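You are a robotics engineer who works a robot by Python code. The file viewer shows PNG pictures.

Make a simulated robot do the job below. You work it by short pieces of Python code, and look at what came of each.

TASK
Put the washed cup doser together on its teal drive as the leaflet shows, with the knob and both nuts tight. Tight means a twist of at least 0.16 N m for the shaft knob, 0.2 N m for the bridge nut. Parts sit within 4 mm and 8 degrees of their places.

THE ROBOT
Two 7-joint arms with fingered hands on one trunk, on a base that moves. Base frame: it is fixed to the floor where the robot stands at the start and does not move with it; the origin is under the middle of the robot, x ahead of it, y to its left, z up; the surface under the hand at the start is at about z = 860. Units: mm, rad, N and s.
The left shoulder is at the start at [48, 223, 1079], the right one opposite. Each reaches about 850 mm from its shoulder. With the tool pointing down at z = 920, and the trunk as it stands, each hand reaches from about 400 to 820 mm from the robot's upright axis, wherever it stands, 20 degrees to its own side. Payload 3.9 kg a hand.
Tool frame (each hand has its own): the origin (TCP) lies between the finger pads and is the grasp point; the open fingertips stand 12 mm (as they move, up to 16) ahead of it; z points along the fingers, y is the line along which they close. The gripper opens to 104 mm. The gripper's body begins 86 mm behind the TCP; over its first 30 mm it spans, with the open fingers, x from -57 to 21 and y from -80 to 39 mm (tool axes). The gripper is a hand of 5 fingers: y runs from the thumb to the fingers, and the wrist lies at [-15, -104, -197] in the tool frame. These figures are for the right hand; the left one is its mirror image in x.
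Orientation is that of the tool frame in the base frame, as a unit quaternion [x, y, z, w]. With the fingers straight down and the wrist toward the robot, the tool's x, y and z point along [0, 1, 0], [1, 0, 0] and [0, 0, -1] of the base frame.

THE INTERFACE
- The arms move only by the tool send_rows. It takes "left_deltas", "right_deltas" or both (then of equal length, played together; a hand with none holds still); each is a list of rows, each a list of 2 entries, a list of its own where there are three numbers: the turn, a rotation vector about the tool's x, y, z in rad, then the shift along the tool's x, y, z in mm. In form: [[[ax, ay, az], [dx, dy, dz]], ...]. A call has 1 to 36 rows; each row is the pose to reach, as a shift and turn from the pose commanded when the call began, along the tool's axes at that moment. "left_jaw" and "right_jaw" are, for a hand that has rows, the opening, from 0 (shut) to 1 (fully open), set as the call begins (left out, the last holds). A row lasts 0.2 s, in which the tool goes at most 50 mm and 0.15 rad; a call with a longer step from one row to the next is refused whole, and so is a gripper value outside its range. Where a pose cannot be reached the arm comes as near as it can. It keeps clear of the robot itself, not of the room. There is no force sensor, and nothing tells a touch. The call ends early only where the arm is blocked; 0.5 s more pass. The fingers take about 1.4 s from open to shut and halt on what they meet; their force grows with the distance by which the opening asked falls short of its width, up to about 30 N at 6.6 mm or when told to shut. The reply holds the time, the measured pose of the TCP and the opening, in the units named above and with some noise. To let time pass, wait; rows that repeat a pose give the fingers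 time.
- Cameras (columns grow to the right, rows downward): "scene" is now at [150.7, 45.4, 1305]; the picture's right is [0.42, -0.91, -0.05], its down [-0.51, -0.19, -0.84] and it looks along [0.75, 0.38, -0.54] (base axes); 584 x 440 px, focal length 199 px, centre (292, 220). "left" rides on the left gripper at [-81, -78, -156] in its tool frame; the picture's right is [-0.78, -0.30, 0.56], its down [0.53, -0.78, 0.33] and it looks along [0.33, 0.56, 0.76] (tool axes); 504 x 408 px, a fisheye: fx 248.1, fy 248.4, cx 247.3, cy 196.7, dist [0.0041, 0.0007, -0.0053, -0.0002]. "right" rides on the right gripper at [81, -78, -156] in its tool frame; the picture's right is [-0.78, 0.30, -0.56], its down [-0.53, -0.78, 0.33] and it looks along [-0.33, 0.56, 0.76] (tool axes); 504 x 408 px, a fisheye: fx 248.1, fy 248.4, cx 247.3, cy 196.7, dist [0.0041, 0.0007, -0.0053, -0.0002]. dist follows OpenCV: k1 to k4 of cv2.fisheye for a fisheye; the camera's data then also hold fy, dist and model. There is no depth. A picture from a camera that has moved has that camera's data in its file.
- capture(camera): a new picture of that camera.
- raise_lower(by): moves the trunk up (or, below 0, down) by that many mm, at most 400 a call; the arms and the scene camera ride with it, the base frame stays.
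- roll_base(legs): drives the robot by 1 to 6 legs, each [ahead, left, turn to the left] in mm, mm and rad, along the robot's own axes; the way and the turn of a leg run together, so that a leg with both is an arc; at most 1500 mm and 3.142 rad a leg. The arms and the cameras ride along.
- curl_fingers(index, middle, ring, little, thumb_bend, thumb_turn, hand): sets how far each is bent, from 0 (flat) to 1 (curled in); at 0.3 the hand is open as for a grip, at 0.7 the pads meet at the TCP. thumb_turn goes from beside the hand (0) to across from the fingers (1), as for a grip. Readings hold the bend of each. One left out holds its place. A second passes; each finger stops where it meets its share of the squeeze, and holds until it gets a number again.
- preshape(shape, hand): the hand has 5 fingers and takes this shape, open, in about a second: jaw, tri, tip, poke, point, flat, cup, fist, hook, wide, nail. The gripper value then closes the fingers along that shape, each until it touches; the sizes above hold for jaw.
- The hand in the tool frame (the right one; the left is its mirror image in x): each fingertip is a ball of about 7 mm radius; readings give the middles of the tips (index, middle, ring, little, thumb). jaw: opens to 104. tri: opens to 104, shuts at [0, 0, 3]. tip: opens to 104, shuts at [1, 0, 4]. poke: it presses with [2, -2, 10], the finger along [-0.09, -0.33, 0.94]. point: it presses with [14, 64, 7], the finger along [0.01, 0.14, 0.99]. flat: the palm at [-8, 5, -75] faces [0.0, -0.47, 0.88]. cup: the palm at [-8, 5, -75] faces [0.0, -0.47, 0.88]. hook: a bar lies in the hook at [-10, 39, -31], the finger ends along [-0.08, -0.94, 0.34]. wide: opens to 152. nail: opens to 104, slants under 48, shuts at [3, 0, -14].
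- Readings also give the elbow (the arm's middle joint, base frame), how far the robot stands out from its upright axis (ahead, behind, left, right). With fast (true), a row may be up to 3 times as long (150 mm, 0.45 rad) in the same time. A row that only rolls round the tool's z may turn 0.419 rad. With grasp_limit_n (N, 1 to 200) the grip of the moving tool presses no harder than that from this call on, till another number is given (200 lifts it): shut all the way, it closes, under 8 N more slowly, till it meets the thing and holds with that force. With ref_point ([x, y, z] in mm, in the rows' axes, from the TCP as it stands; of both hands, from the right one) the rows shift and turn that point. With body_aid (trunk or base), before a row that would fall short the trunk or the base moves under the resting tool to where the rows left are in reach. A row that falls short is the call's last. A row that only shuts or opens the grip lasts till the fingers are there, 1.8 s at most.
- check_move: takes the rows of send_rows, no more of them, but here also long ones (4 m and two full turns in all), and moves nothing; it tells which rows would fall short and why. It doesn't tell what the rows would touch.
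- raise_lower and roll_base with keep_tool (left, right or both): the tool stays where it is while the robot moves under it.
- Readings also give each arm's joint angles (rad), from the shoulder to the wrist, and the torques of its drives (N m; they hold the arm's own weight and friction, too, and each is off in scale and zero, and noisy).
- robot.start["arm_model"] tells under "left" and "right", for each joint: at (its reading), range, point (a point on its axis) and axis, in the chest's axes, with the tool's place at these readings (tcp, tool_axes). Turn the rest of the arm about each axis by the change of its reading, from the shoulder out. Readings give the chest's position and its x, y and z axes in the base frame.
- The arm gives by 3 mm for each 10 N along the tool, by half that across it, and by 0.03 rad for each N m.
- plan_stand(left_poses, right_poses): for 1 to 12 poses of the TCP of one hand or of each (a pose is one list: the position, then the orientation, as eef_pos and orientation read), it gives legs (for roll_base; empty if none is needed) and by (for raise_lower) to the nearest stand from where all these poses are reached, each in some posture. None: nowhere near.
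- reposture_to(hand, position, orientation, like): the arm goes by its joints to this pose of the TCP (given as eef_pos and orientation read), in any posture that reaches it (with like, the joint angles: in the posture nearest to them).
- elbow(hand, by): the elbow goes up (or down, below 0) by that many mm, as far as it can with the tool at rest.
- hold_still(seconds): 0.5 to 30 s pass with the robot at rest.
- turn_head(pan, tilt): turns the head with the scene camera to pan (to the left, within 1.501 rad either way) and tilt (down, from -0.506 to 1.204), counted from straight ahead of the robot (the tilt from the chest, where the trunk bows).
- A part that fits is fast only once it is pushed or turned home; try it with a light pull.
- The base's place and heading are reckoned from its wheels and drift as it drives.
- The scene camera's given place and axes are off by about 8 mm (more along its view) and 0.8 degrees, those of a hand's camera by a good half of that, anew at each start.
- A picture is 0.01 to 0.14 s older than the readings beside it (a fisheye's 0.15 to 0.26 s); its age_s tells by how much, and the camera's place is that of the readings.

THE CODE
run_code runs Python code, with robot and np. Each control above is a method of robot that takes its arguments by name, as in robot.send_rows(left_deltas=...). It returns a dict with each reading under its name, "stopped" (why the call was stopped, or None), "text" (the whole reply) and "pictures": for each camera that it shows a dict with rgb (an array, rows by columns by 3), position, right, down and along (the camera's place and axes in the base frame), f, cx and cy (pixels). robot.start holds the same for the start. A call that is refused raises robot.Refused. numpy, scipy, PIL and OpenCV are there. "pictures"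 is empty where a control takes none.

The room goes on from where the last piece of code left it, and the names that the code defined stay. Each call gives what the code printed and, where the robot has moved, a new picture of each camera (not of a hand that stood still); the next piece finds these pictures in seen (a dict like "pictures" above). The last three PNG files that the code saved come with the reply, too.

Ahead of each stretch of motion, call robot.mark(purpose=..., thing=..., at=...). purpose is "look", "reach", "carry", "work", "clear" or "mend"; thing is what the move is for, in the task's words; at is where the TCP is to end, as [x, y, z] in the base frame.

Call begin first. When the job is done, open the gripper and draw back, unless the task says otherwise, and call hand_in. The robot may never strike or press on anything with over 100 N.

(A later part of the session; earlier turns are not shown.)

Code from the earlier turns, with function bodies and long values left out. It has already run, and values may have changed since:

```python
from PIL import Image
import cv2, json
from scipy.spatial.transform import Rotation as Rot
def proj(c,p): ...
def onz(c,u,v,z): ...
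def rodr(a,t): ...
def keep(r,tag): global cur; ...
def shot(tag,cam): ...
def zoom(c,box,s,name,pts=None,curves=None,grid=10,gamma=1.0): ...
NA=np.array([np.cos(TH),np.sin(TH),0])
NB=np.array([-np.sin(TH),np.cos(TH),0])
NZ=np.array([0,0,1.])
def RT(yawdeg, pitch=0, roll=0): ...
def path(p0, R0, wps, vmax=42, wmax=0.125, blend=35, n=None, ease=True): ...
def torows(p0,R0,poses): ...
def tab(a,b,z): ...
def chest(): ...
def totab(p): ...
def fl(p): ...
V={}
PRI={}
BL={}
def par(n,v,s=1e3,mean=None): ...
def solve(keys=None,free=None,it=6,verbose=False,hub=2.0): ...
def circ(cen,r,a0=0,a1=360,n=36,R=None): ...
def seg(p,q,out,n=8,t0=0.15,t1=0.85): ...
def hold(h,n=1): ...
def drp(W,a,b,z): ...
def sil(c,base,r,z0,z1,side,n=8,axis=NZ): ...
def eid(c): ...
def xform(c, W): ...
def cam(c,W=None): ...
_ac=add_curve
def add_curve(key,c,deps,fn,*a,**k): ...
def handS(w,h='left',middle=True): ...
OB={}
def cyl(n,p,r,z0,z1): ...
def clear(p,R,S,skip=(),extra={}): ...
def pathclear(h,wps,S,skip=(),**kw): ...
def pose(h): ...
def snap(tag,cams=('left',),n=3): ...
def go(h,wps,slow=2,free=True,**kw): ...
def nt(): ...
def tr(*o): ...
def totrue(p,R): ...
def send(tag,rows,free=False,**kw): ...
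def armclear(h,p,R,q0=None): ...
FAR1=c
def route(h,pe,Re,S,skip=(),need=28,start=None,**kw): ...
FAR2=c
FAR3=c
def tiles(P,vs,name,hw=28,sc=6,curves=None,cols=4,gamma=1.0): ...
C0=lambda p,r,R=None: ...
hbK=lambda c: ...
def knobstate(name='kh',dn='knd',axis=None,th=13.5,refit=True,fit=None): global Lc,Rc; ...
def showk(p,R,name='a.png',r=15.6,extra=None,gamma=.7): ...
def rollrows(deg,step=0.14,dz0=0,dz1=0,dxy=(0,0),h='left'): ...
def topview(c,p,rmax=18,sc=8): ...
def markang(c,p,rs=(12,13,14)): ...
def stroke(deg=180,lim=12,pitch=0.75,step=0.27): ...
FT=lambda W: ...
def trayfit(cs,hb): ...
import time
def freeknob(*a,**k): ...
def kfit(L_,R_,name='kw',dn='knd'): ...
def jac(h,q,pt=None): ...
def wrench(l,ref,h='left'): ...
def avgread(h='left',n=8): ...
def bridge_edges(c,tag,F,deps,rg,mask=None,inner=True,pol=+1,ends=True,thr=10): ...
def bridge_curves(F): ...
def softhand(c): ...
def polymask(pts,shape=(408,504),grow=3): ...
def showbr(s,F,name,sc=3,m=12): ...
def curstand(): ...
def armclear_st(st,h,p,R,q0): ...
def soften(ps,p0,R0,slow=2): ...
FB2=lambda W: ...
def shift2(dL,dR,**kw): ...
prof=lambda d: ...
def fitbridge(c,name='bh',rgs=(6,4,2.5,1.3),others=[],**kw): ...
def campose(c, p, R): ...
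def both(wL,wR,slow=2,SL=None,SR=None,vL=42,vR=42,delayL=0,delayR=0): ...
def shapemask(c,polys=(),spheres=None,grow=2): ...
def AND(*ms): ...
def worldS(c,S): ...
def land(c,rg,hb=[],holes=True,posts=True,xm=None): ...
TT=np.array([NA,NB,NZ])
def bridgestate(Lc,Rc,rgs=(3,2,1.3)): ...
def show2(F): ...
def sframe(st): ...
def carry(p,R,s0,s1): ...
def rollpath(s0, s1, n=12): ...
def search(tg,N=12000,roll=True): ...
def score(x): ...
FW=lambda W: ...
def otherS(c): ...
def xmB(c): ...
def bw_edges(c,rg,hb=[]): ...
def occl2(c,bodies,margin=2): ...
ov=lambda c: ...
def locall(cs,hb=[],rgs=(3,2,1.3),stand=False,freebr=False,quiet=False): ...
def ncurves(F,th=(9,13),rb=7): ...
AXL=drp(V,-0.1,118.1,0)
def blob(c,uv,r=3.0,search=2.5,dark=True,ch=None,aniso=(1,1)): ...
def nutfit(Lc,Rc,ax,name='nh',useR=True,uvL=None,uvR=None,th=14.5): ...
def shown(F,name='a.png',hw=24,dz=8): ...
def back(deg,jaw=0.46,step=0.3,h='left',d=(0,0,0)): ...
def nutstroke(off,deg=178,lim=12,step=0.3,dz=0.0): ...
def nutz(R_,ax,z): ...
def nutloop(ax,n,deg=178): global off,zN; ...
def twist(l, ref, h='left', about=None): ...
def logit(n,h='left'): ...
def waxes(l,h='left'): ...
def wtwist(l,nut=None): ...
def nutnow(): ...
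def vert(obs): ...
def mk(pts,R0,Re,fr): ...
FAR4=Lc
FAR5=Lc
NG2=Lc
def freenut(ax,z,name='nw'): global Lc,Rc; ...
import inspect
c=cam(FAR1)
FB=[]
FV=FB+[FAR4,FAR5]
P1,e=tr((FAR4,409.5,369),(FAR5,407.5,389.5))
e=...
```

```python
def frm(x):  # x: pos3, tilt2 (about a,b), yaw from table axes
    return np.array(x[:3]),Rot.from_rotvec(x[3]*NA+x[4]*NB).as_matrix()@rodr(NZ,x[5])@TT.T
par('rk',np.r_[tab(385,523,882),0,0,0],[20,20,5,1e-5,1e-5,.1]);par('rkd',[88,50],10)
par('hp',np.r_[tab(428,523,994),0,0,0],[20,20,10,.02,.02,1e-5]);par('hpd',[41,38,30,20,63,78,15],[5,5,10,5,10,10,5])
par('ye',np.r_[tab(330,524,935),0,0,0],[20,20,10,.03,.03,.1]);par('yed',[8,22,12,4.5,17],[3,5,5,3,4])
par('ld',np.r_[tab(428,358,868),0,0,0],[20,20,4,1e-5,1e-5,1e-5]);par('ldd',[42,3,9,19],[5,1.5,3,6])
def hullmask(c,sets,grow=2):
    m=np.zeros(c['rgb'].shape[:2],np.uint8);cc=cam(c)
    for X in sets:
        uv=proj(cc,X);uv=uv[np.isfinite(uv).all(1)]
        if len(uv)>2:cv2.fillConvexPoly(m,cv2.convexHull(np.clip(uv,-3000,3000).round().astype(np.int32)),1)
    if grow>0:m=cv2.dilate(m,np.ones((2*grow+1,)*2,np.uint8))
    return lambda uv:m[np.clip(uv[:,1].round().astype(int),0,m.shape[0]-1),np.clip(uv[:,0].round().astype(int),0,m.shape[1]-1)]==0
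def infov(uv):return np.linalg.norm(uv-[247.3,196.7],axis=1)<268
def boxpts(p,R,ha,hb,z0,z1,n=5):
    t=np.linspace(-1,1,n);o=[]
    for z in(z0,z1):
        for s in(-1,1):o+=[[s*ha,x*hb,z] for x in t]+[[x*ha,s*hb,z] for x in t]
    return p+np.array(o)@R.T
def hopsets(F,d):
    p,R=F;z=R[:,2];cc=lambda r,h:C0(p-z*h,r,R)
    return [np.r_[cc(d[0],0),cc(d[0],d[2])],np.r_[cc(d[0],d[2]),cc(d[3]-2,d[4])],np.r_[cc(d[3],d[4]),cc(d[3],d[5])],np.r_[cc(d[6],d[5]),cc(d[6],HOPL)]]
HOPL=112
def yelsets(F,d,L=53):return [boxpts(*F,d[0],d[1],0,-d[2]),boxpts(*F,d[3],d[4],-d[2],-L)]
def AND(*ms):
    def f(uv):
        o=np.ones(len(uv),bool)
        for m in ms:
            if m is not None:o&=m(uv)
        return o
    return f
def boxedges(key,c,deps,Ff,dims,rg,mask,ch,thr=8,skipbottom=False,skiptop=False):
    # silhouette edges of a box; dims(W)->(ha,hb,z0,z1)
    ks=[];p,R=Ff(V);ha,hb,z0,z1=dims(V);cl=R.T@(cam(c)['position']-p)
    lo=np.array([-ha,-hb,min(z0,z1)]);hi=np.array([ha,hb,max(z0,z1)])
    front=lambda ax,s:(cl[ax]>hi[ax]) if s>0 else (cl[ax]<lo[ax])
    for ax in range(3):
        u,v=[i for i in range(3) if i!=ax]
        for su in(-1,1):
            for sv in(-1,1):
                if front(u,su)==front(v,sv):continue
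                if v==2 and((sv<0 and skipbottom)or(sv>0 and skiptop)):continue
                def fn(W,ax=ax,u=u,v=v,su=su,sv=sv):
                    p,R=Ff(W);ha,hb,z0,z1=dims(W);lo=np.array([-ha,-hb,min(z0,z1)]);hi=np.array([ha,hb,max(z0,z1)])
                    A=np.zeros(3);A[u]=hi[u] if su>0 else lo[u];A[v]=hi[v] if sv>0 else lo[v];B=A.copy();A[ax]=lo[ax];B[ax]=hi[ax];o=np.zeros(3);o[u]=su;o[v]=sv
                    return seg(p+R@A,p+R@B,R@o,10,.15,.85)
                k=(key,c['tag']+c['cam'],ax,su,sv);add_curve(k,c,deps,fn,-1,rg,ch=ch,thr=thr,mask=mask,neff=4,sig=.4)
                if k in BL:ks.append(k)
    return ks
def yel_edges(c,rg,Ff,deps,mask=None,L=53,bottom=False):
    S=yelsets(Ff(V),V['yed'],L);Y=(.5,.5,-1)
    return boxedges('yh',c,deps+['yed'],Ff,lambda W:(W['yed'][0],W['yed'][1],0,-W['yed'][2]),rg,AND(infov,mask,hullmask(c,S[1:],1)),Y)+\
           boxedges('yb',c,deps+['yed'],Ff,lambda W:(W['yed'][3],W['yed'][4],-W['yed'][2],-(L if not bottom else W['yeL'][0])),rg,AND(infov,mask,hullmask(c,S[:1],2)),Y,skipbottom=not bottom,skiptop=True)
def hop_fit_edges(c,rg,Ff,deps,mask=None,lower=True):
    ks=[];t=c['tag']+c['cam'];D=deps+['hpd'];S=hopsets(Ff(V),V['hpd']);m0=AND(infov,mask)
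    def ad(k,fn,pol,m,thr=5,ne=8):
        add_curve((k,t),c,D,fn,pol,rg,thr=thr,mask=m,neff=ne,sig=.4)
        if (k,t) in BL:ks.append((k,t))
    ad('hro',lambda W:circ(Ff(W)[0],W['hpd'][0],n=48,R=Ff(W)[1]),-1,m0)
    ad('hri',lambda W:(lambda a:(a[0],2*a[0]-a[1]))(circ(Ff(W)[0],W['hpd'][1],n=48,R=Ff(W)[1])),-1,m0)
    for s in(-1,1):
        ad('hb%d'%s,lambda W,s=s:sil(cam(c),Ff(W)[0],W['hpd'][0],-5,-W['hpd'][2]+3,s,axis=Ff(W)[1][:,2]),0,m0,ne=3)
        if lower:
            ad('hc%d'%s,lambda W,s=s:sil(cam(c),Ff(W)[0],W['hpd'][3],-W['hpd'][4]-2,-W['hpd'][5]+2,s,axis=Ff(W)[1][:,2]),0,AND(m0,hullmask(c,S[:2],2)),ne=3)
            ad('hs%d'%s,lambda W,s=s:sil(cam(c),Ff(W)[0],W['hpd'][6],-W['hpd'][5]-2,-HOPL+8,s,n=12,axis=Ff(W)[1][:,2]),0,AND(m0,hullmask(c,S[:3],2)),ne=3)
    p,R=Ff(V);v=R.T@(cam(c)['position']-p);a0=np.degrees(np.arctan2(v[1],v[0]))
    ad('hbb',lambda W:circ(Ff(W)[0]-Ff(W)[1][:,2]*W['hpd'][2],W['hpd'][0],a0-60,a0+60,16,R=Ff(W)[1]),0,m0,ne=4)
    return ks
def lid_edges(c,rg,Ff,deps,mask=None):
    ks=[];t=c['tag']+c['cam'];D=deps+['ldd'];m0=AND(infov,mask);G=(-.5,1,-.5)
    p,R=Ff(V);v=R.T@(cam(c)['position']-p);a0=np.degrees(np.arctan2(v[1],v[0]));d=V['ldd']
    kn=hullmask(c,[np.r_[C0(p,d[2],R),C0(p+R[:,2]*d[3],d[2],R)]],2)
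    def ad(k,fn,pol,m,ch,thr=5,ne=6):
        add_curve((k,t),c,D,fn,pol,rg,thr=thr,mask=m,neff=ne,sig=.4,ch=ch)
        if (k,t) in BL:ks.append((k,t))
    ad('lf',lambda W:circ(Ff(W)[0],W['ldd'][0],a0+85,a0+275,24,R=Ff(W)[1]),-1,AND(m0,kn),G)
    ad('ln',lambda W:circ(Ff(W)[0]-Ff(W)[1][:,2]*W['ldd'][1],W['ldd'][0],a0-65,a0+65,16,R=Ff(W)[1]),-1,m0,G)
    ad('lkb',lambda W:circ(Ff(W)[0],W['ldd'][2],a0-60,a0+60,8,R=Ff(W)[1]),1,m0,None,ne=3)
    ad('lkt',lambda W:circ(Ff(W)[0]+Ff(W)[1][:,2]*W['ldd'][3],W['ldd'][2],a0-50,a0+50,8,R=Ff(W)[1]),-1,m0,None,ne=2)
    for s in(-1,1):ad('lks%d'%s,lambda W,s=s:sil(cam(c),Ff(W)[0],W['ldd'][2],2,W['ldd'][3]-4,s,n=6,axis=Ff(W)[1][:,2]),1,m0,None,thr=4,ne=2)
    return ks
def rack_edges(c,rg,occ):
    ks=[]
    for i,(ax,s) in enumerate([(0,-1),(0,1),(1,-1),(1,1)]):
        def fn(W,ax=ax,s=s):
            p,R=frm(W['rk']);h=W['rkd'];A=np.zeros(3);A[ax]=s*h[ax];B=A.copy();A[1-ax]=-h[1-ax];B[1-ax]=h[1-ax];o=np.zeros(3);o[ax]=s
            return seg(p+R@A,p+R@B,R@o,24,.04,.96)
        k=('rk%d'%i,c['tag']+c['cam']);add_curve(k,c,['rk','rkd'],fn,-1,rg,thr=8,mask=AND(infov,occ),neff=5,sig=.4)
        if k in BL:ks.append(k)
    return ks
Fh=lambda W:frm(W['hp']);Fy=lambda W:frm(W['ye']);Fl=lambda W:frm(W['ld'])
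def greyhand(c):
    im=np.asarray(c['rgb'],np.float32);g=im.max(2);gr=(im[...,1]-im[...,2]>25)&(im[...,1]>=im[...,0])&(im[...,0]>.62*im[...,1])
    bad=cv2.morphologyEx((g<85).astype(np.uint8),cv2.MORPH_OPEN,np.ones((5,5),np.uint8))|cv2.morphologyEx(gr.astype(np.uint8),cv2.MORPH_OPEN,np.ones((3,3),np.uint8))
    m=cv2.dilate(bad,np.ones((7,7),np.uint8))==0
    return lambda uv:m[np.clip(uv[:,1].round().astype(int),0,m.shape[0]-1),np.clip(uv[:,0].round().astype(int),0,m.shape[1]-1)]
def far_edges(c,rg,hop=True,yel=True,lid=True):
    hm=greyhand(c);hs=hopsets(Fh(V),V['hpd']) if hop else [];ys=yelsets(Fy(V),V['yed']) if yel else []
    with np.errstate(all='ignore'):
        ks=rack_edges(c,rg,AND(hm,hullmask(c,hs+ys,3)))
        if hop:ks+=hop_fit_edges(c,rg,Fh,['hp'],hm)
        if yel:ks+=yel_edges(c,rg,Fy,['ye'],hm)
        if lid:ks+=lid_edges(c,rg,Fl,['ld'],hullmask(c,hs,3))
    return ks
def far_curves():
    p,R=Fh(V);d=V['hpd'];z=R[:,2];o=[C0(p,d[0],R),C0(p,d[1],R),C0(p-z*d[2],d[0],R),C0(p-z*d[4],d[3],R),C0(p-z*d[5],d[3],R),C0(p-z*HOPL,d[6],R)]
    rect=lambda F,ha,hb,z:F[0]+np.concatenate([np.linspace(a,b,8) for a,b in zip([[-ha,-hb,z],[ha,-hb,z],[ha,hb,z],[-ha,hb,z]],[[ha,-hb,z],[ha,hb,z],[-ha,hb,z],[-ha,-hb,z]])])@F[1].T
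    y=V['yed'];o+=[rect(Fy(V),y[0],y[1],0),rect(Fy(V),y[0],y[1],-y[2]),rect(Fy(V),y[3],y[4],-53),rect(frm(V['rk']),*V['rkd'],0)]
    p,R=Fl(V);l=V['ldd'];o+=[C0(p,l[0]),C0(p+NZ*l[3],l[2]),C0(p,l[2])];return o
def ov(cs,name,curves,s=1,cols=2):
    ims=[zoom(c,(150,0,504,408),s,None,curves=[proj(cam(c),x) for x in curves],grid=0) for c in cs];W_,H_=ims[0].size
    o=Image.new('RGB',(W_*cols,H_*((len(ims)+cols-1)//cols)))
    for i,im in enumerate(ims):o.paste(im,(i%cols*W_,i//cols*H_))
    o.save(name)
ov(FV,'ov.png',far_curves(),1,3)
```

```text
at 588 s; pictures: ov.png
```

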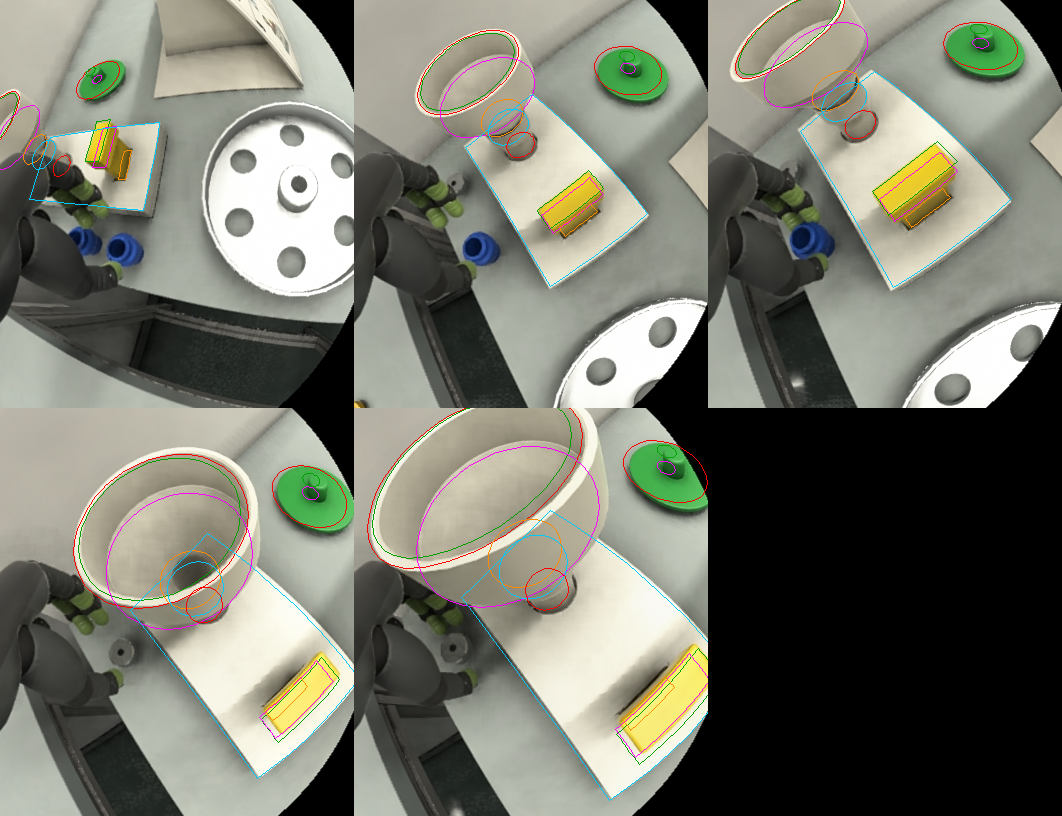

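```python
V['s12'][:2]+=(-3*NB+0.5*NA)[:2]
for k in('rk','hp','ye','ld'):V[k][:3]+=-3*NB
V['hpd'][:]=[42.5,39.5,34,20,66,82,15];V['ld'][:3]+=-4*NA
FREE=['s12','rk','rkd','hp','hpd','ye','yed','ld','ldd']+[eid(c) for c in FV]
for rg in(7,6,5,4,3,2,1.5,1.3):
    ks=sum([far_edges(c,rg) for c in FV],[]);sd=solve(keys=ks,free=FREE,it=2,verbose=True)
def rep():
    for k in('rk','hp','ye','ld'):print(k,totab(V[k][:3]).round(1),np.degrees(V[k][3:]).round(1),sd[k][:3].round(1) if k in sd else '')
    for k in('rkd','hpd','yed','ldd'):print(k,V[k].round(1),sd[k].round(1) if k in sd else '')
rep();print(V['s12'],V['s2'])
for c_ in FV:print(c_['tag'],V[eid(c_)].round(3))
ov(FV[1:],'ov.png',far_curves(),2,2) if False else None
ov([FV[2]],'o1.png',far_curves(),3,1);ov([FV[3]],'o2.png',far_curves(),3,1)
```

```text
rms 0.7718407566129215 1381
rms 0.6965291452472484 1400
rms 0.66383278161906 1389
rms 0.6341185689529041 1384
rms 0.6099993290783288 1380
rms 0.5635658961951641 1358
rms 0.5490379009031751 1357
rms 0.5371576231917716 1346
rk [386.9 520.8 883.5] [-0.  -0.  -0.3] [0.8 0.7 1.5]
hp [426.7 520.6 995.1] [0.1 0.1 0. ] [1.  0.7 0.7]
ye [331.6 521.3 934. ] [-0.3  0.3  0.8] [0.7 0.7 1.1]
ld [421.  355.8 868.5] [ 0. -0. -0.] [1.3 1.5 1.6]
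rkd [90.2 50.1] [0.7 0.4]
hpd [42.2 38.7 31.3 20.7 63.  78.  15.4] [ 0.3  0.3  0.3  0.2 10.  10.   0.2]
yed [ 8.  21.4  0.4  4.3 17.9] [0.1 0.2 0.5 0.5 0.3]
ldd [43.2  3.  10.8 19.4] [0.4 0.4 0.1 0.3]
[ 0.321  0.805 -0.007] [-0.874  3.417 -0.007]
p68 [-0.     0.003  0.    -0.75   0.893  1.223]
p74 [ 0.001 -0.     0.002 -1.237  1.111 -0.096]
p75 [ 0.    -0.001 -0.001  0.111  0.195 -0.69 ]
p142 [-0.    -0.001  0.002 -1.436  1.556 -0.641]
p143 [ 0.001 -0.     0.001 -0.108 -0.202  2.18 ]
at 588 s; pictures: o1.png, o2.png
```

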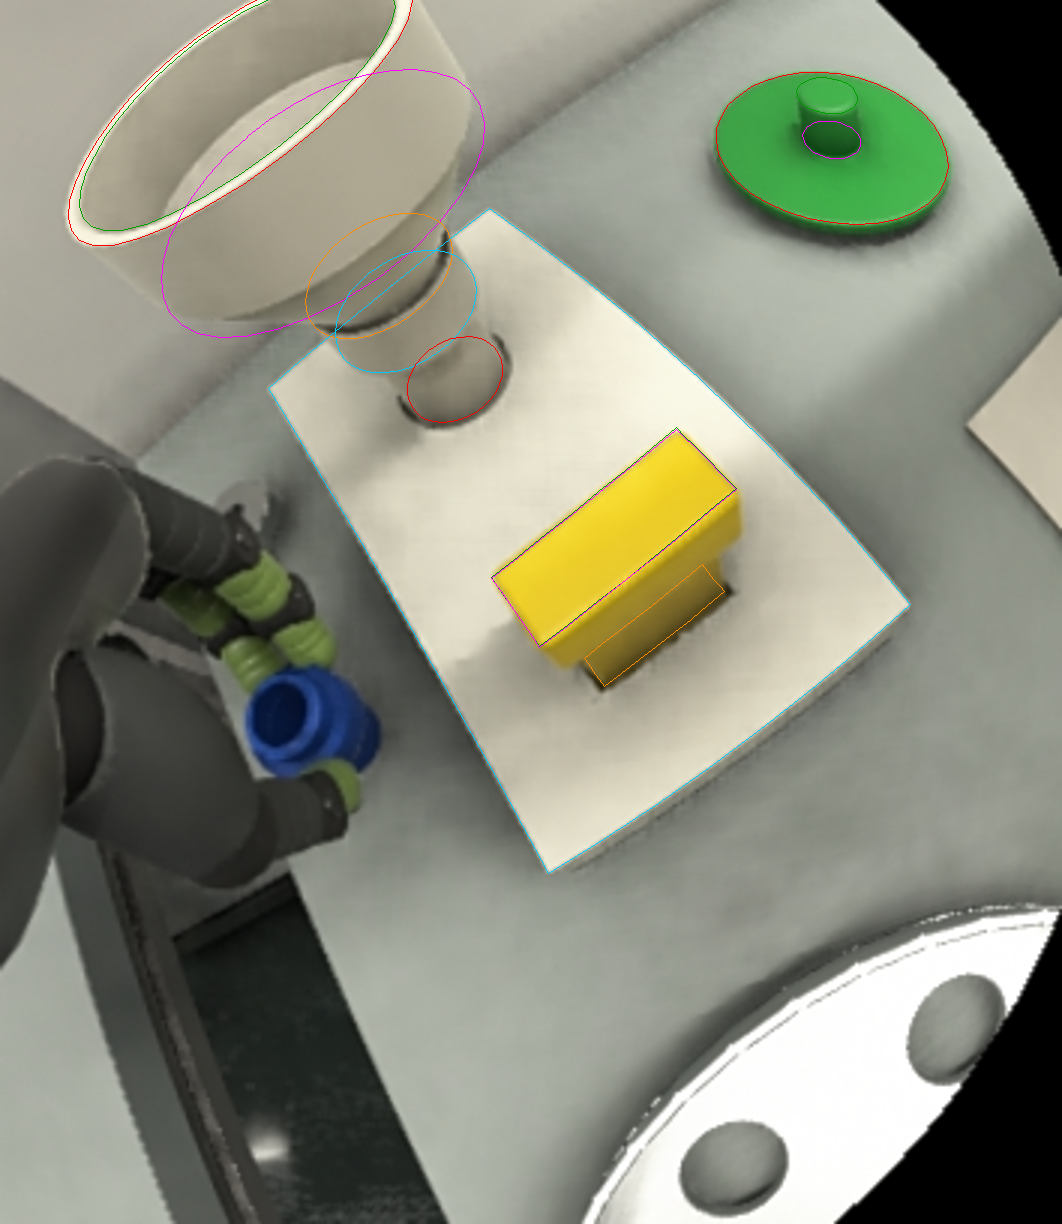

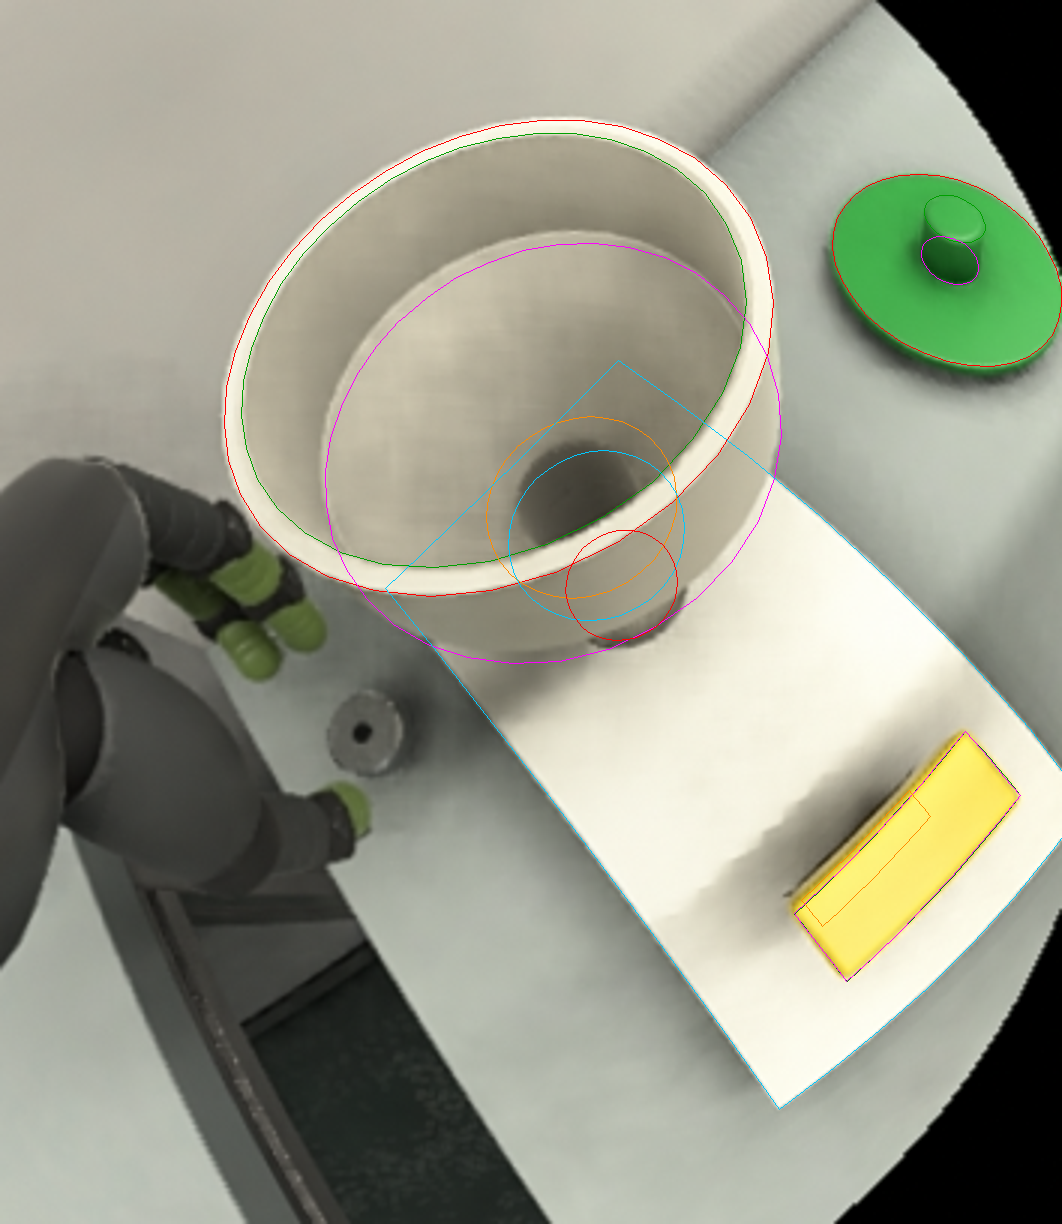

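```python
V['yed'][2]=14
for rg in(3,2,1.5,1.3):
    ks=sum([far_edges(c,rg) for c in FV],[]);sd=solve(keys=ks,free=FREE,it=2,verbose=True)
rep()
tiles(V['ye'][:3]-NZ*20,FV,'o1.png',hw=65,sc=3,curves=far_curves()[6:9],cols=3)
for c_ in(FB[2],FB[1]):
    cc=cam(c_)
print('leaf corner',totab(onz(cam(FB[2]),473,141.5,860)).round(1),totab(onz(cam(FB[0]),304,97.5,860)).round(1),totab(onz(cam(FB[0]),452,87,861)).round(1))
```

```text
rms 0.5631393477772694 1369
rms 0.5383914635830728 1353
rms 0.5217875344911993 1353
rms 0.49679901953840405 1335
rk [386.9 520.8 883.6] [-0.   0.  -0.3] [0.8 0.7 1.5]
hp [426.9 520.5 995.1] [0.1 0.1 0. ] [1.  0.7 0.7]
ye [331.7 521.2 933.4] [-0.2  0.2  0. ] [0.7 0.7 1.1]
ld [421.1 355.5 868.3] [ 0. -0. -0.] [1.3 1.5 1.6]
rkd [90.2 50.1] [0.7 0.4]
hpd [42.3 38.8 32.  20.8 63.  77.9 15.4] [ 0.3  0.3  0.3  0.2 10.  10.   0.2]
yed [ 8.2 21.5 15.5  4.1 17.9] [0.1 0.2 0.5 0.5 0.3]
ldd [43.2  2.9 10.8 19.4] [0.4 0.4 0.1 0.3]
leaf corner [322.1 410.9 860. ] [322.2 411.6 860. ] [132.  411.1 861. ]
at 588 s; pictures: o1.png
```

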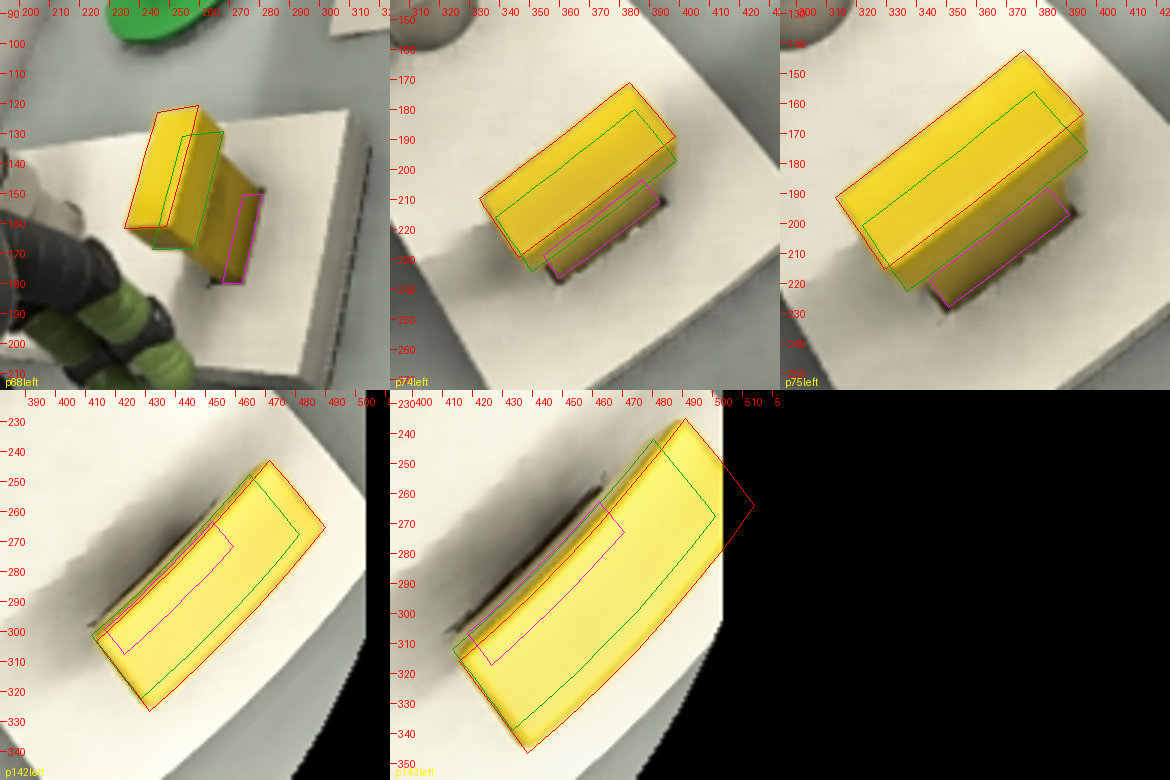

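```python
def leafrect(c,b0,b1,s0,s1,res=3):
    A=np.array([131,861.]);u=np.array([145,264.]);u/=np.linalg.norm(u)
    bb,ss=np.meshgrid(np.arange(b0,b1,-1/res),np.arange(s1,s0,-1/res))
    X=tab(0,0,0)+(A[0]+u[0]*ss)[...,None]*NA+bb[...,None]*NB+(A[1]+u[1]*ss)[...,None]*NZ
    uv=proj(cam(c),X.reshape(-1,3)).reshape(*bb.shape,2).astype(np.float32)
    return cv2.remap(np.clip(c['rgb'],0,255).astype(np.uint8),uv[...,0],uv[...,1],cv2.INTER_CUBIC)
sh=[shot('p%d'%i,'left') for i in (157,158)]
o=np.concatenate([leafrect(c_,413,0,0,120,3) for c_ in sh],0);Image.fromarray(o).save('o1.png')
```

```text
at 588 s; pictures: o1.png
```

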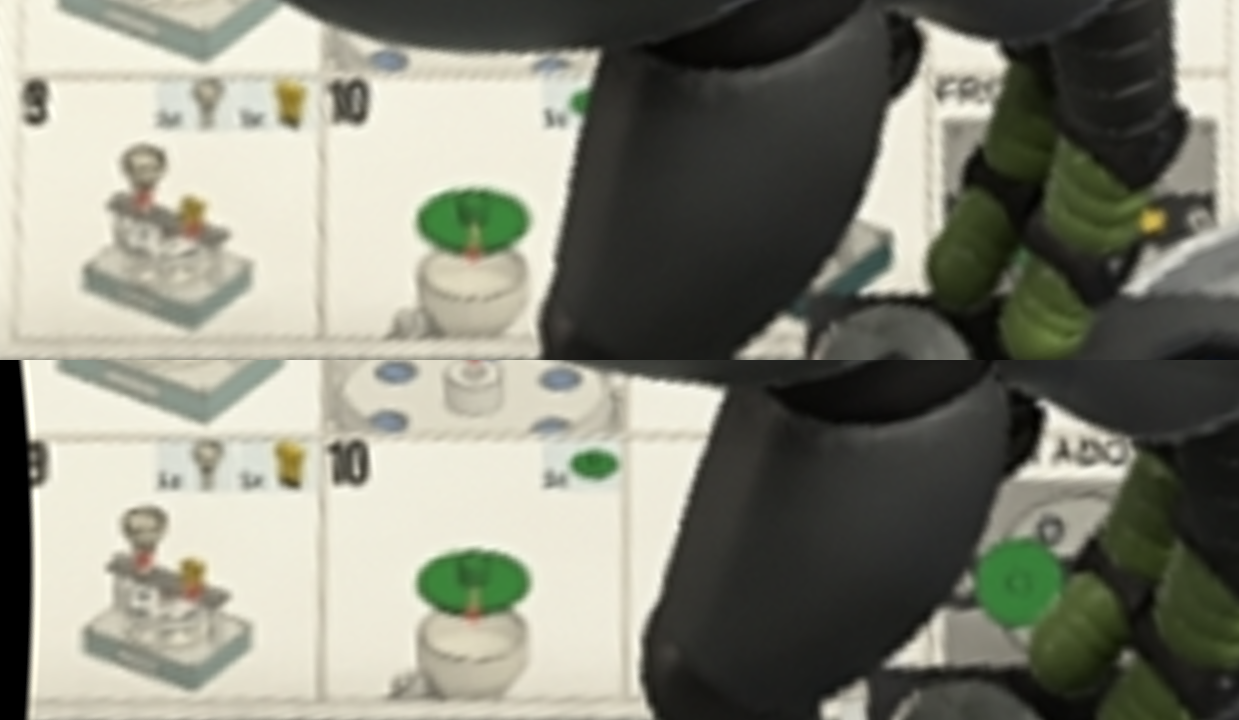

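```python
def boxo(n,c,h,R=None):OB[n]=('b',np.array(c,float),TT.T if R is None else R,np.array(h,float))
hp=V['hp'][:3].copy();ye=V['ye'][:3].copy();ld=V['ld'][:3].copy()
cyl('hop',hp,42.5,963,995.5);cyl('hop2',hp,33,933,963);cyl('hop3',hp,21,880,933)
boxo('yel',ye-NZ*25,[8.3,22,25.5]);cyl('lid',ld,43,860,868.5);cyl('lidk',ld,11,860,888);cyl('nutL',AXL,13,1021,1037)
boxo('rack',tab(386.9,520.8,872),[90,50,12])
print(OB['leaflet'][1],totab(OB['leaflet'][1]),OB['leaflet'][3])
HP=drp(V,0.6,60.5,107.75);SP=drp(V,0.6,-59.7,107.75);print(totab(HP),totab(SP),FW(V)[0],totab(FW(V)[0]),V['brd'].round(2))
HOPF={'hF':('c',HP[:2],42.5,HP[2]+48,HP[2]+80),'hF2':('c',HP[:2],33,HP[2]+18,HP[2]+48),'hF3':('c',HP[:2],21,HP[2],HP[2]+18)}
res=[]
S=handS(20)
for yaw in(0,-4,-8):
  for pitch in(-10,-5,0,5,10):
    for roll in(-15,-10,-5,0,5,10,15):
      for db in(-6,0,6):
        R=RT(yaw,pitch,roll);p=ye-NZ*3.5+NB*db
        c1=clear(p,R,S,skip=('yel','hop','hop2','hop3'));c2=clear(SP+NZ*12+NB*db,R,S,skip=('bridge',),extra=HOPF)
        res.append((round(min(c1[0],c2[0]),1),yaw,pitch,roll,db,round(c1[0]),c1[1],round(c2[0]),c2[1]))
res.sort(reverse=True)
for r_ in res[:10]:print(r_)
for r_ in [x for x in res if x[1]==0 and x[2]==0][:6]:print(r_)
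for r_ in [x for x in res if x[1]==-4 and x[2]==0][:4]:print(r_)
```

```text
[652.926 508.961 993.24 ] [204.032 222.775 993.24 ] [  3.    192.    150.119]
[   0.653   60.666 1021.094] [   0.472  -59.534 1021.094] [ 526.314  235.134 1021.098] [   0.549    0.05  1021.098] [ 26.09 133.3  117.6    4.5   60.68  16.9  -59.7   19.1    6.     8.47]
(np.float64(24.7), -8, 10, -5, -6, 28, 'leaflet', 25, 'nutR')
(np.float64(22.0), -8, 5, -5, -6, 22, 'leaflet', 25, 'nutR')
(np.float64(21.4), -8, 10, 0, 6, 24, 'leaflet', 21, 'hF')
(np.float64(21.3), -8, 5, -5, 0, 27, 'leaflet', 21, 'hF')
(np.float64(20.9), -8, 0, -5, 0, 21, 'leaflet', 23, 'hF')
(np.float64(20.9), -8, -10, -10, -6, 21, 'leaflet', 22, 'hF')
(np.float64(20.2), -8, -5, -10, -6, 25, 'leaflet', 20, 'hF')
(np.float64(20.0), -8, 10, 0, 0, 20, 'leaflet', 27, 'hF')
(np.float64(20.0), -8, 10, -5, 0, 32, 'rack', 20, 'hF')
(np.float64(19.7), -8, -5, -5, 6, 21, 'leaflet', 20, 'hF')
(np.float64(16.0), 0, 0, -10, -6, 16, 'leaflet', 16, 'hF')
(np.float64(11.8), 0, 0, -5, 6, 12, 'leaflet', 15, 'hF')
(np.float64(11.5), 0, 0, -10, 0, 22, 'leaflet', 11, 'hF')
(np.float64(7.7), 0, 0, -15, -6, 32, 'leaflet', 8, 'hF')
(np.float64(6.9), 0, 0, -10, 6, 27, 'leaflet', 7, 'hF')
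(np.float64(6.2), 0, 0, -5, 0, 6, 'leaflet', 20, 'hF')
(np.float64(17.7), -4, 0, -10, -6, 23, 'leaflet', 18, 'hF')
(np.float64(16.8), -4, 0, -5, 6, 19, 'leaflet', 17, 'hF')
(np.float64(13.5), -4, 0, -5, 0, 13, 'leaflet', 22, 'hF')
(np.float64(13.1), -4, 0, -10, 0, 29, 'leaflet', 13, 'hF')
at 588 s; pictures: none, as the robot has not moved
```

```python
print(cur['left_joint angles'],NG2.get('left_q'),[k for k in NG2.keys()])
print('chest',totab(totrue(*chest())[0]).round(),cur.get('left_elbow'))
QN=np.array([2.1,0.6,-1.5,2.0,1.5,-1.3,1.0])
for nm,p,S,sk in(('pick',hp-NZ*10,handS(59),('hop','hop2','hop3')),('pickup',hp+NZ*45,handS(59),()),('place',HP+NZ*70,handS(59),()),('hover',HP+NZ*140,handS(50),())):
    for yaw in(0,-20,-35,-50,-70,-90):
        R=RT(yaw);c1=clear(p,R,S,skip=sk)
        print(nm,yaw,'hand %.0f'%c1[0],c1[1],'| N',armclear('left',p,R,QN),'| cur',armclear('left',p,R)[1:])
```

```text
[-0.469, 2.185, 0.991, 2.135, 2.079, -0.887, 0.103] None ['position', 'right', 'down', 'along', 'f', 'cx', 'cy', 'fy', 'dist', 'model', 'age_s', 'rgb', 'cam', 'tag', 'stand', 'left_p', 'left_R', 'left_tips', 'right_p', 'right_R', 'right_tips', 'eid', 'tool', 'piv']
chest [-369.  290. 1079.] [446.9, 755.6, 1236.3]
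pick 0 hand 23 wall | N ((np.float64(94.13660148699822), 'leaflet'), array([  57.,  641., 1082.]), array([ 2.08,  1.57, -1.58,  1.26,  1.18, -1.33,  0.43]), np.float64(0.0)) | cur (array([  57.,  641., 1081.]), array([-0.16,  1.57,  0.66,  1.26,  1.18, -1.33,  0.43]), np.float64(0.002))
pick -20 hand 23 wall | N ((np.float64(125.34539465434337), 'leaflet'), array([  57.,  641., 1082.]), array([ 2.08,  1.57, -1.56,  1.14,  1.42, -1.27, -0.03]), np.float64(0.0)) | cur (array([  57.,  641., 1082.]), array([-0.22,  1.57,  0.74,  1.14,  1.42, -1.27, -0.03]), np.float64(0.0))
pick -35 hand 29 wall | N ((np.float64(128.93942353400524), 'wall'), array([  65.,  632., 1087.]), array([ 2.07,  1.53, -1.54,  0.99,  1.61, -1.31, -0.4 ]), np.float64(0.0)) | cur (array([  62.,  634., 1099.]), array([-0.26,  1.63,  0.7 ,  0.99,  1.7 , -1.26, -0.4 ]), np.float64(0.0))
pick -50 hand 37 wall | N ((np.float64(107.67262910728539), 'wall'), array([  81.,  610., 1096.]), array([ 2.05,  1.45, -1.52,  0.78,  1.77, -1.41, -0.77]), np.float64(0.0)) | cur (array([  73.,  615., 1125.]), array([-0.4 ,  1.74,  0.66,  0.78,  2.05, -1.3 , -0.81]), np.float64(0.002))
pick -70 hand 36 wall | N ((np.float64(76.81641949706736), 'wall'), array([ 118.,  531., 1128.]), array([ 2.07,  1.12, -1.48,  0.08,  1.82, -1.68, -1.41]), np.float64(0.009)) | cur (array([ 120.,  525., 1130.]), array([-0.97,  2.02,  0.77,  0.13,  2.62, -1.63, -1.42]), np.float64(0.008))
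pick -90 hand 32 wall | N ((np.float64(76.05688143722398), 'wall'), array([ 120.,  521., 1138.]), array([ 1.71,  1.18, -0.42,  0.41,  1.12, -1.96, -1.55]), np.float64(0.124)) | cur (array([ 129.,  505., 1114.]), array([-0.84,  1.99,  0.48,  0.34,  2.75, -1.68, -1.72]), np.float64(0.155))
pickup 0 hand 23 wall | N ((np.float64(114.03638436725787), 'leaflet'), array([  70.,  625., 1096.]), array([ 2.16,  1.5 , -1.5 ,  1.18,  1.14, -1.47,  0.36]), np.float64(0.0)) | cur (array([  62.,  631., 1115.]), array([-0.18,  1.68,  0.73,  1.18,  1.25, -1.39,  0.39]), np.float64(0.001))
pickup -20 hand 23 wall | N ((np.float64(137.10371139435415), 'leaflet'), array([  71.,  624., 1097.]), array([ 2.16,  1.49, -1.46,  1.05,  1.35, -1.43, -0.07]), np.float64(0.0)) | cur (array([  63.,  630., 1115.]), array([-0.23,  1.68,  0.81,  1.05,  1.47, -1.35, -0.05]), np.float64(0.001))
pickup -35 hand 29 wall | N ((np.float64(128.9610545491566), 'wall'), array([  79.,  612., 1104.]), array([ 2.15,  1.44, -1.43,  0.89,  1.5 , -1.46, -0.42]), np.float64(0.0)) | cur (array([  68.,  621., 1130.]), array([-0.29,  1.73,  0.79,  0.89,  1.73, -1.35, -0.42]), np.float64(0.0))
pickup -50 hand 37 hop | N ((np.float64(107.7090730065477), 'wall'), array([  93.,  587., 1119.]), array([ 2.16,  1.34, -1.41,  0.64,  1.61, -1.56, -0.78]), np.float64(0.0)) | cur (array([  81.,  595., 1151.]), array([-0.45,  1.84,  0.79,  0.64,  2.04, -1.42, -0.82]), np.float64(0.0))
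pickup -70 hand 36 wall | N ((np.float64(90.48965984115372), 'wall'), array([ 110.,  521., 1174.]), array([ 1.98,  1.15, -0.51,  0.34,  0.95, -1.88, -1.27]), np.float64(0.066)) | cur (array([ 121.,  512., 1148.]), array([-0.61,  2.02,  0.34,  0.34,  2.74, -1.58, -1.36]), np.float64(0.06))
pickup -90 hand 32 wall | N ((np.float64(93.43394321071239), 'wall'), array([ 109.,  520., 1180.]), array([ 2.02,  1.14, -0.57,  0.34,  0.96, -2.  , -1.58]), np.float64(0.175)) | cur (array([ 125.,  502., 1141.]), array([-0.69,  2.04,  0.38,  0.34,  2.75, -1.73, -1.69]), np.float64(0.179))
place 0 hand 66 bridge | N ((np.float64(197.80018390619279), 'leaflet'), array([  64.,  328., 1267.]), array([ 2.38,  0.4 , -1.63,  1.84,  1.67, -1.96,  2.09]), np.float64(0.0)) | cur (array([ 100.,  370., 1228.]), array([-0.87,  2.56,  1.65,  1.99,  1.59, -2.  ,  2.06]), np.float64(0.163))
place -20 hand 64 bridge | N ((np.float64(176.7922343670972), 'leaflet'), array([  81.,  357., 1255.]), array([ 2.36,  0.51, -1.58,  1.95,  1.59, -1.82,  1.78]), np.float64(0.0)) | cur (array([  94.,  375., 1239.]), array([-0.57,  2.56,  1.32,  1.98,  1.7 , -1.61,  1.79]), np.float64(0.107))
place -35 hand 58 nutL | N ((np.float64(158.08281861835002), 'leaflet'), array([  94.,  379., 1241.]), array([ 2.33,  0.59, -1.54,  2.  ,  1.56, -1.69,  1.54]), np.float64(0.0)) | cur (array([  73.,  396., 1275.]), array([-0.64,  2.56,  1.41,  2.  ,  1.64, -1.54,  1.53]), np.float64(0.001))
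place -50 hand 50 nutL | N ((np.float64(139.22088877117793), 'leaflet'), array([ 106.,  399., 1224.]), array([ 2.29,  0.68, -1.49,  2.03,  1.56, -1.57,  1.27]), np.float64(0.002)) | cur (array([  32.,  439., 1319.]), array([-0.36,  2.56,  1.06,  2.03,  1.81, -1.13,  1.22]), np.float64(0.001))
place -70 hand 45 nutL | N ((np.float64(117.04658365473858), 'leaflet'), array([ 118.,  419., 1200.]), array([ 2.22,  0.76, -1.43,  2.01,  1.63, -1.42,  0.88]), np.float64(0.001)) | cur (array([  31.,  461., 1318.]), array([-0.3 ,  2.51,  0.94,  2.01,  1.99, -0.9 ,  0.74]), np.float64(0.002))
place -90 hand 44 nutL | N ((np.float64(100.30559487745577), 'leaflet'), array([ 125.,  425., 1178.]), array([ 2.13,  0.8 , -1.37,  1.94,  1.78, -1.33,  0.45]), np.float64(0.0)) | cur (array([  63.,  465., 1284.]), array([-0.44,  2.41,  1.04,  1.94,  2.14, -0.91,  0.26]), np.float64(0.001))
hover 0 hand 125 nutL | N ((np.float64(241.07405561377612), 'leaflet'), array([  36.,  339., 1303.]), array([ 2.53,  0.36, -1.65,  1.67,  1.75, -2.  ,  1.93]), np.float64(0.001)) | cur (array([  79.,  390., 1266.]), array([-0.7 ,  2.56,  1.62,  1.87,  1.69, -2.  ,  1.94]), np.float64(0.198))
hover -20 hand 123 nutL | N ((np.float64(209.3884910037272), 'leaflet'), array([  61.,  361., 1283.]), array([ 2.47,  0.47, -1.54,  1.77,  1.66, -1.88,  1.64]), np.float64(0.0)) | cur (array([  89.,  381., 1249.]), array([-0.55,  2.56,  1.45,  1.8 ,  1.75, -1.76,  1.68]), np.float64(0.186))
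hover -35 hand 119 nutL | N ((np.float64(189.0626721503998), 'leaflet'), array([  76.,  380., 1269.]), array([ 2.44,  0.55, -1.49,  1.82,  1.65, -1.77,  1.41]), np.float64(0.001)) | cur (array([  94.,  376., 1240.]), array([-0.6 ,  2.56,  1.51,  1.83,  1.72, -1.67,  1.41]), np.float64(0.067))
hover -50 hand 116 nutL | N ((np.float64(168.38235109823586), 'leaflet'), array([  89.,  395., 1252.]), array([ 2.39,  0.62, -1.44,  1.84,  1.66, -1.66,  1.16]), np.float64(0.0)) | cur (array([  32.,  438., 1319.]), array([-0.37,  2.56,  1.22,  1.84,  1.91, -1.32,  1.08]), np.float64(0.0))
hover -70 hand 114 nutL | N ((np.float64(145.07552606036379), 'leaflet'), array([ 103.,  409., 1230.]), array([ 2.32,  0.69, -1.38,  1.83,  1.75, -1.52,  0.79]), np.float64(0.0)) | cur (array([  18.,  463., 1328.]), array([-0.25,  2.53,  1.02,  1.83,  2.15, -1.07,  0.6 ]), np.float64(0.001))
hover -90 hand 114 nutL | N ((np.float64(125.97202524339451), 'leaflet'), array([ 113.,  411., 1210.]), array([ 2.24,  0.72, -1.31,  1.77,  1.88, -1.45,  0.39]), np.float64(0.001)) | cur (array([  48.,  461., 1301.]), array([-0.38,  2.46,  1.12,  1.77,  2.27, -1.08,  0.18]), np.float64(0.0))
at 588 s; pictures: none, as the robot has not moved
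```

```python
robot.mark(purpose='clear',thing='second bridge nut',at=fl(pose('left')[0]))
r=send('x',hold('left',3),left_jaw=0.42,free=True)
print(np.array(cur['left_fingertips'])[[0,1,4]])
RH=RT(-40);pe=hp+NZ*32
w=route('left',pe,RH,handS(59),skip=('nutL','bridge','postL','postLs'),need=32)
pathclear('left',w,handS(59))
p0,R0=pose('left');ps=path(p0,R0,w);print(len(ps));print(robot.check_move(left_deltas=torows(p0,R0,ps))['text'][:600])
```

```text
left tab [   3.1  118.2 1036. ] yaw -97.8 err [-0.9  0.7  0.5] rot [0.    0.003 0.003] gap 44.3 t 590.3
[[ -9.8  29.4   3.8]
 [  8.4  28.9   4.1]
 [  0.1 -29.6   2.6]]
route clear 55 leaflet rows 21 [[4.0, 118.0, 1081.0], [170.0, 540.0, 1090.0], [427.0, 520.0, 1062.0], [427.0, 520.0, 1027.0]]
arm (np.float64(122.36363564028622), 'wall')
clear 9bridge 30 34 34 53 85 120 105 89 74 59 57 62 58 56 59 64 60 40 32 25
21
every row is in reach
left fingertips at the last pose, as now bent (base frame): [[799.0, 843.0, 1023.0], [806.0, 860.0, 1023.0], [779.0, 888.0, 1083.0], [782.0, 899.0, 1089.0], [748.0, 874.0, 1024.0]]
at 590 s; pictures: scene, left
```

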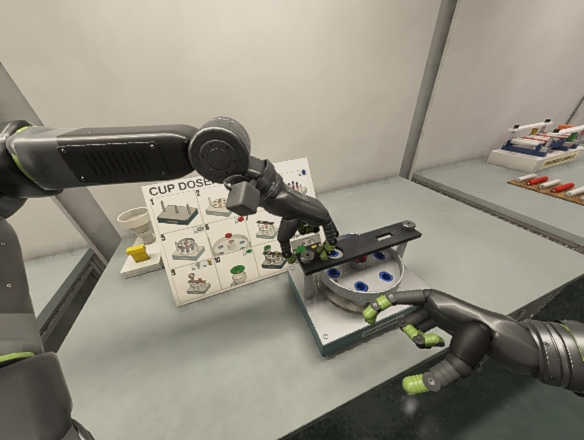

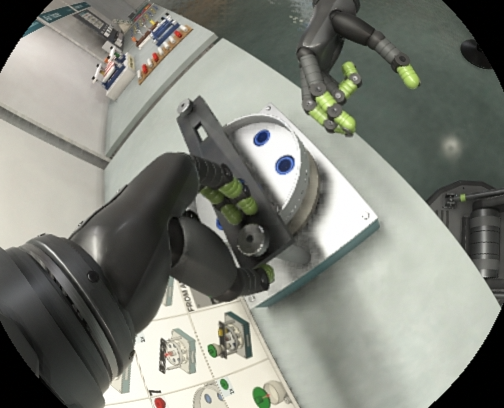

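```python
robot.mark(purpose='reach',thing='hopper',at=fl(hp-NZ*10))
r=go('left',w,left_jaw=1.0)
time.sleep(.5);H1=snap(nt(),('left',));H1=H1[0] if isinstance(H1,list) else H1
print(cur['left_joint angles'],np.array(cur['left_fingertips'])[[0,1,4]])
ov([H1],'o1.png',far_curves(),2,1)
```

```text
left tab [ 425.3  521.6 1025.7] yaw -40.3 err [-1.6  1.1 -1.4] rot [-0.001  0.005 -0.005] gap 97.4 t 596.0
[-0.866, 1.698, 1.496, 0.855, 1.621, -1.433, -0.527] [[ -8.9  57.9   3.2]
 [  8.6  58.9   4.3]
 [ -0.7 -58.8   0.9]]
at 597 s; pictures: scene, left, o1.png
```

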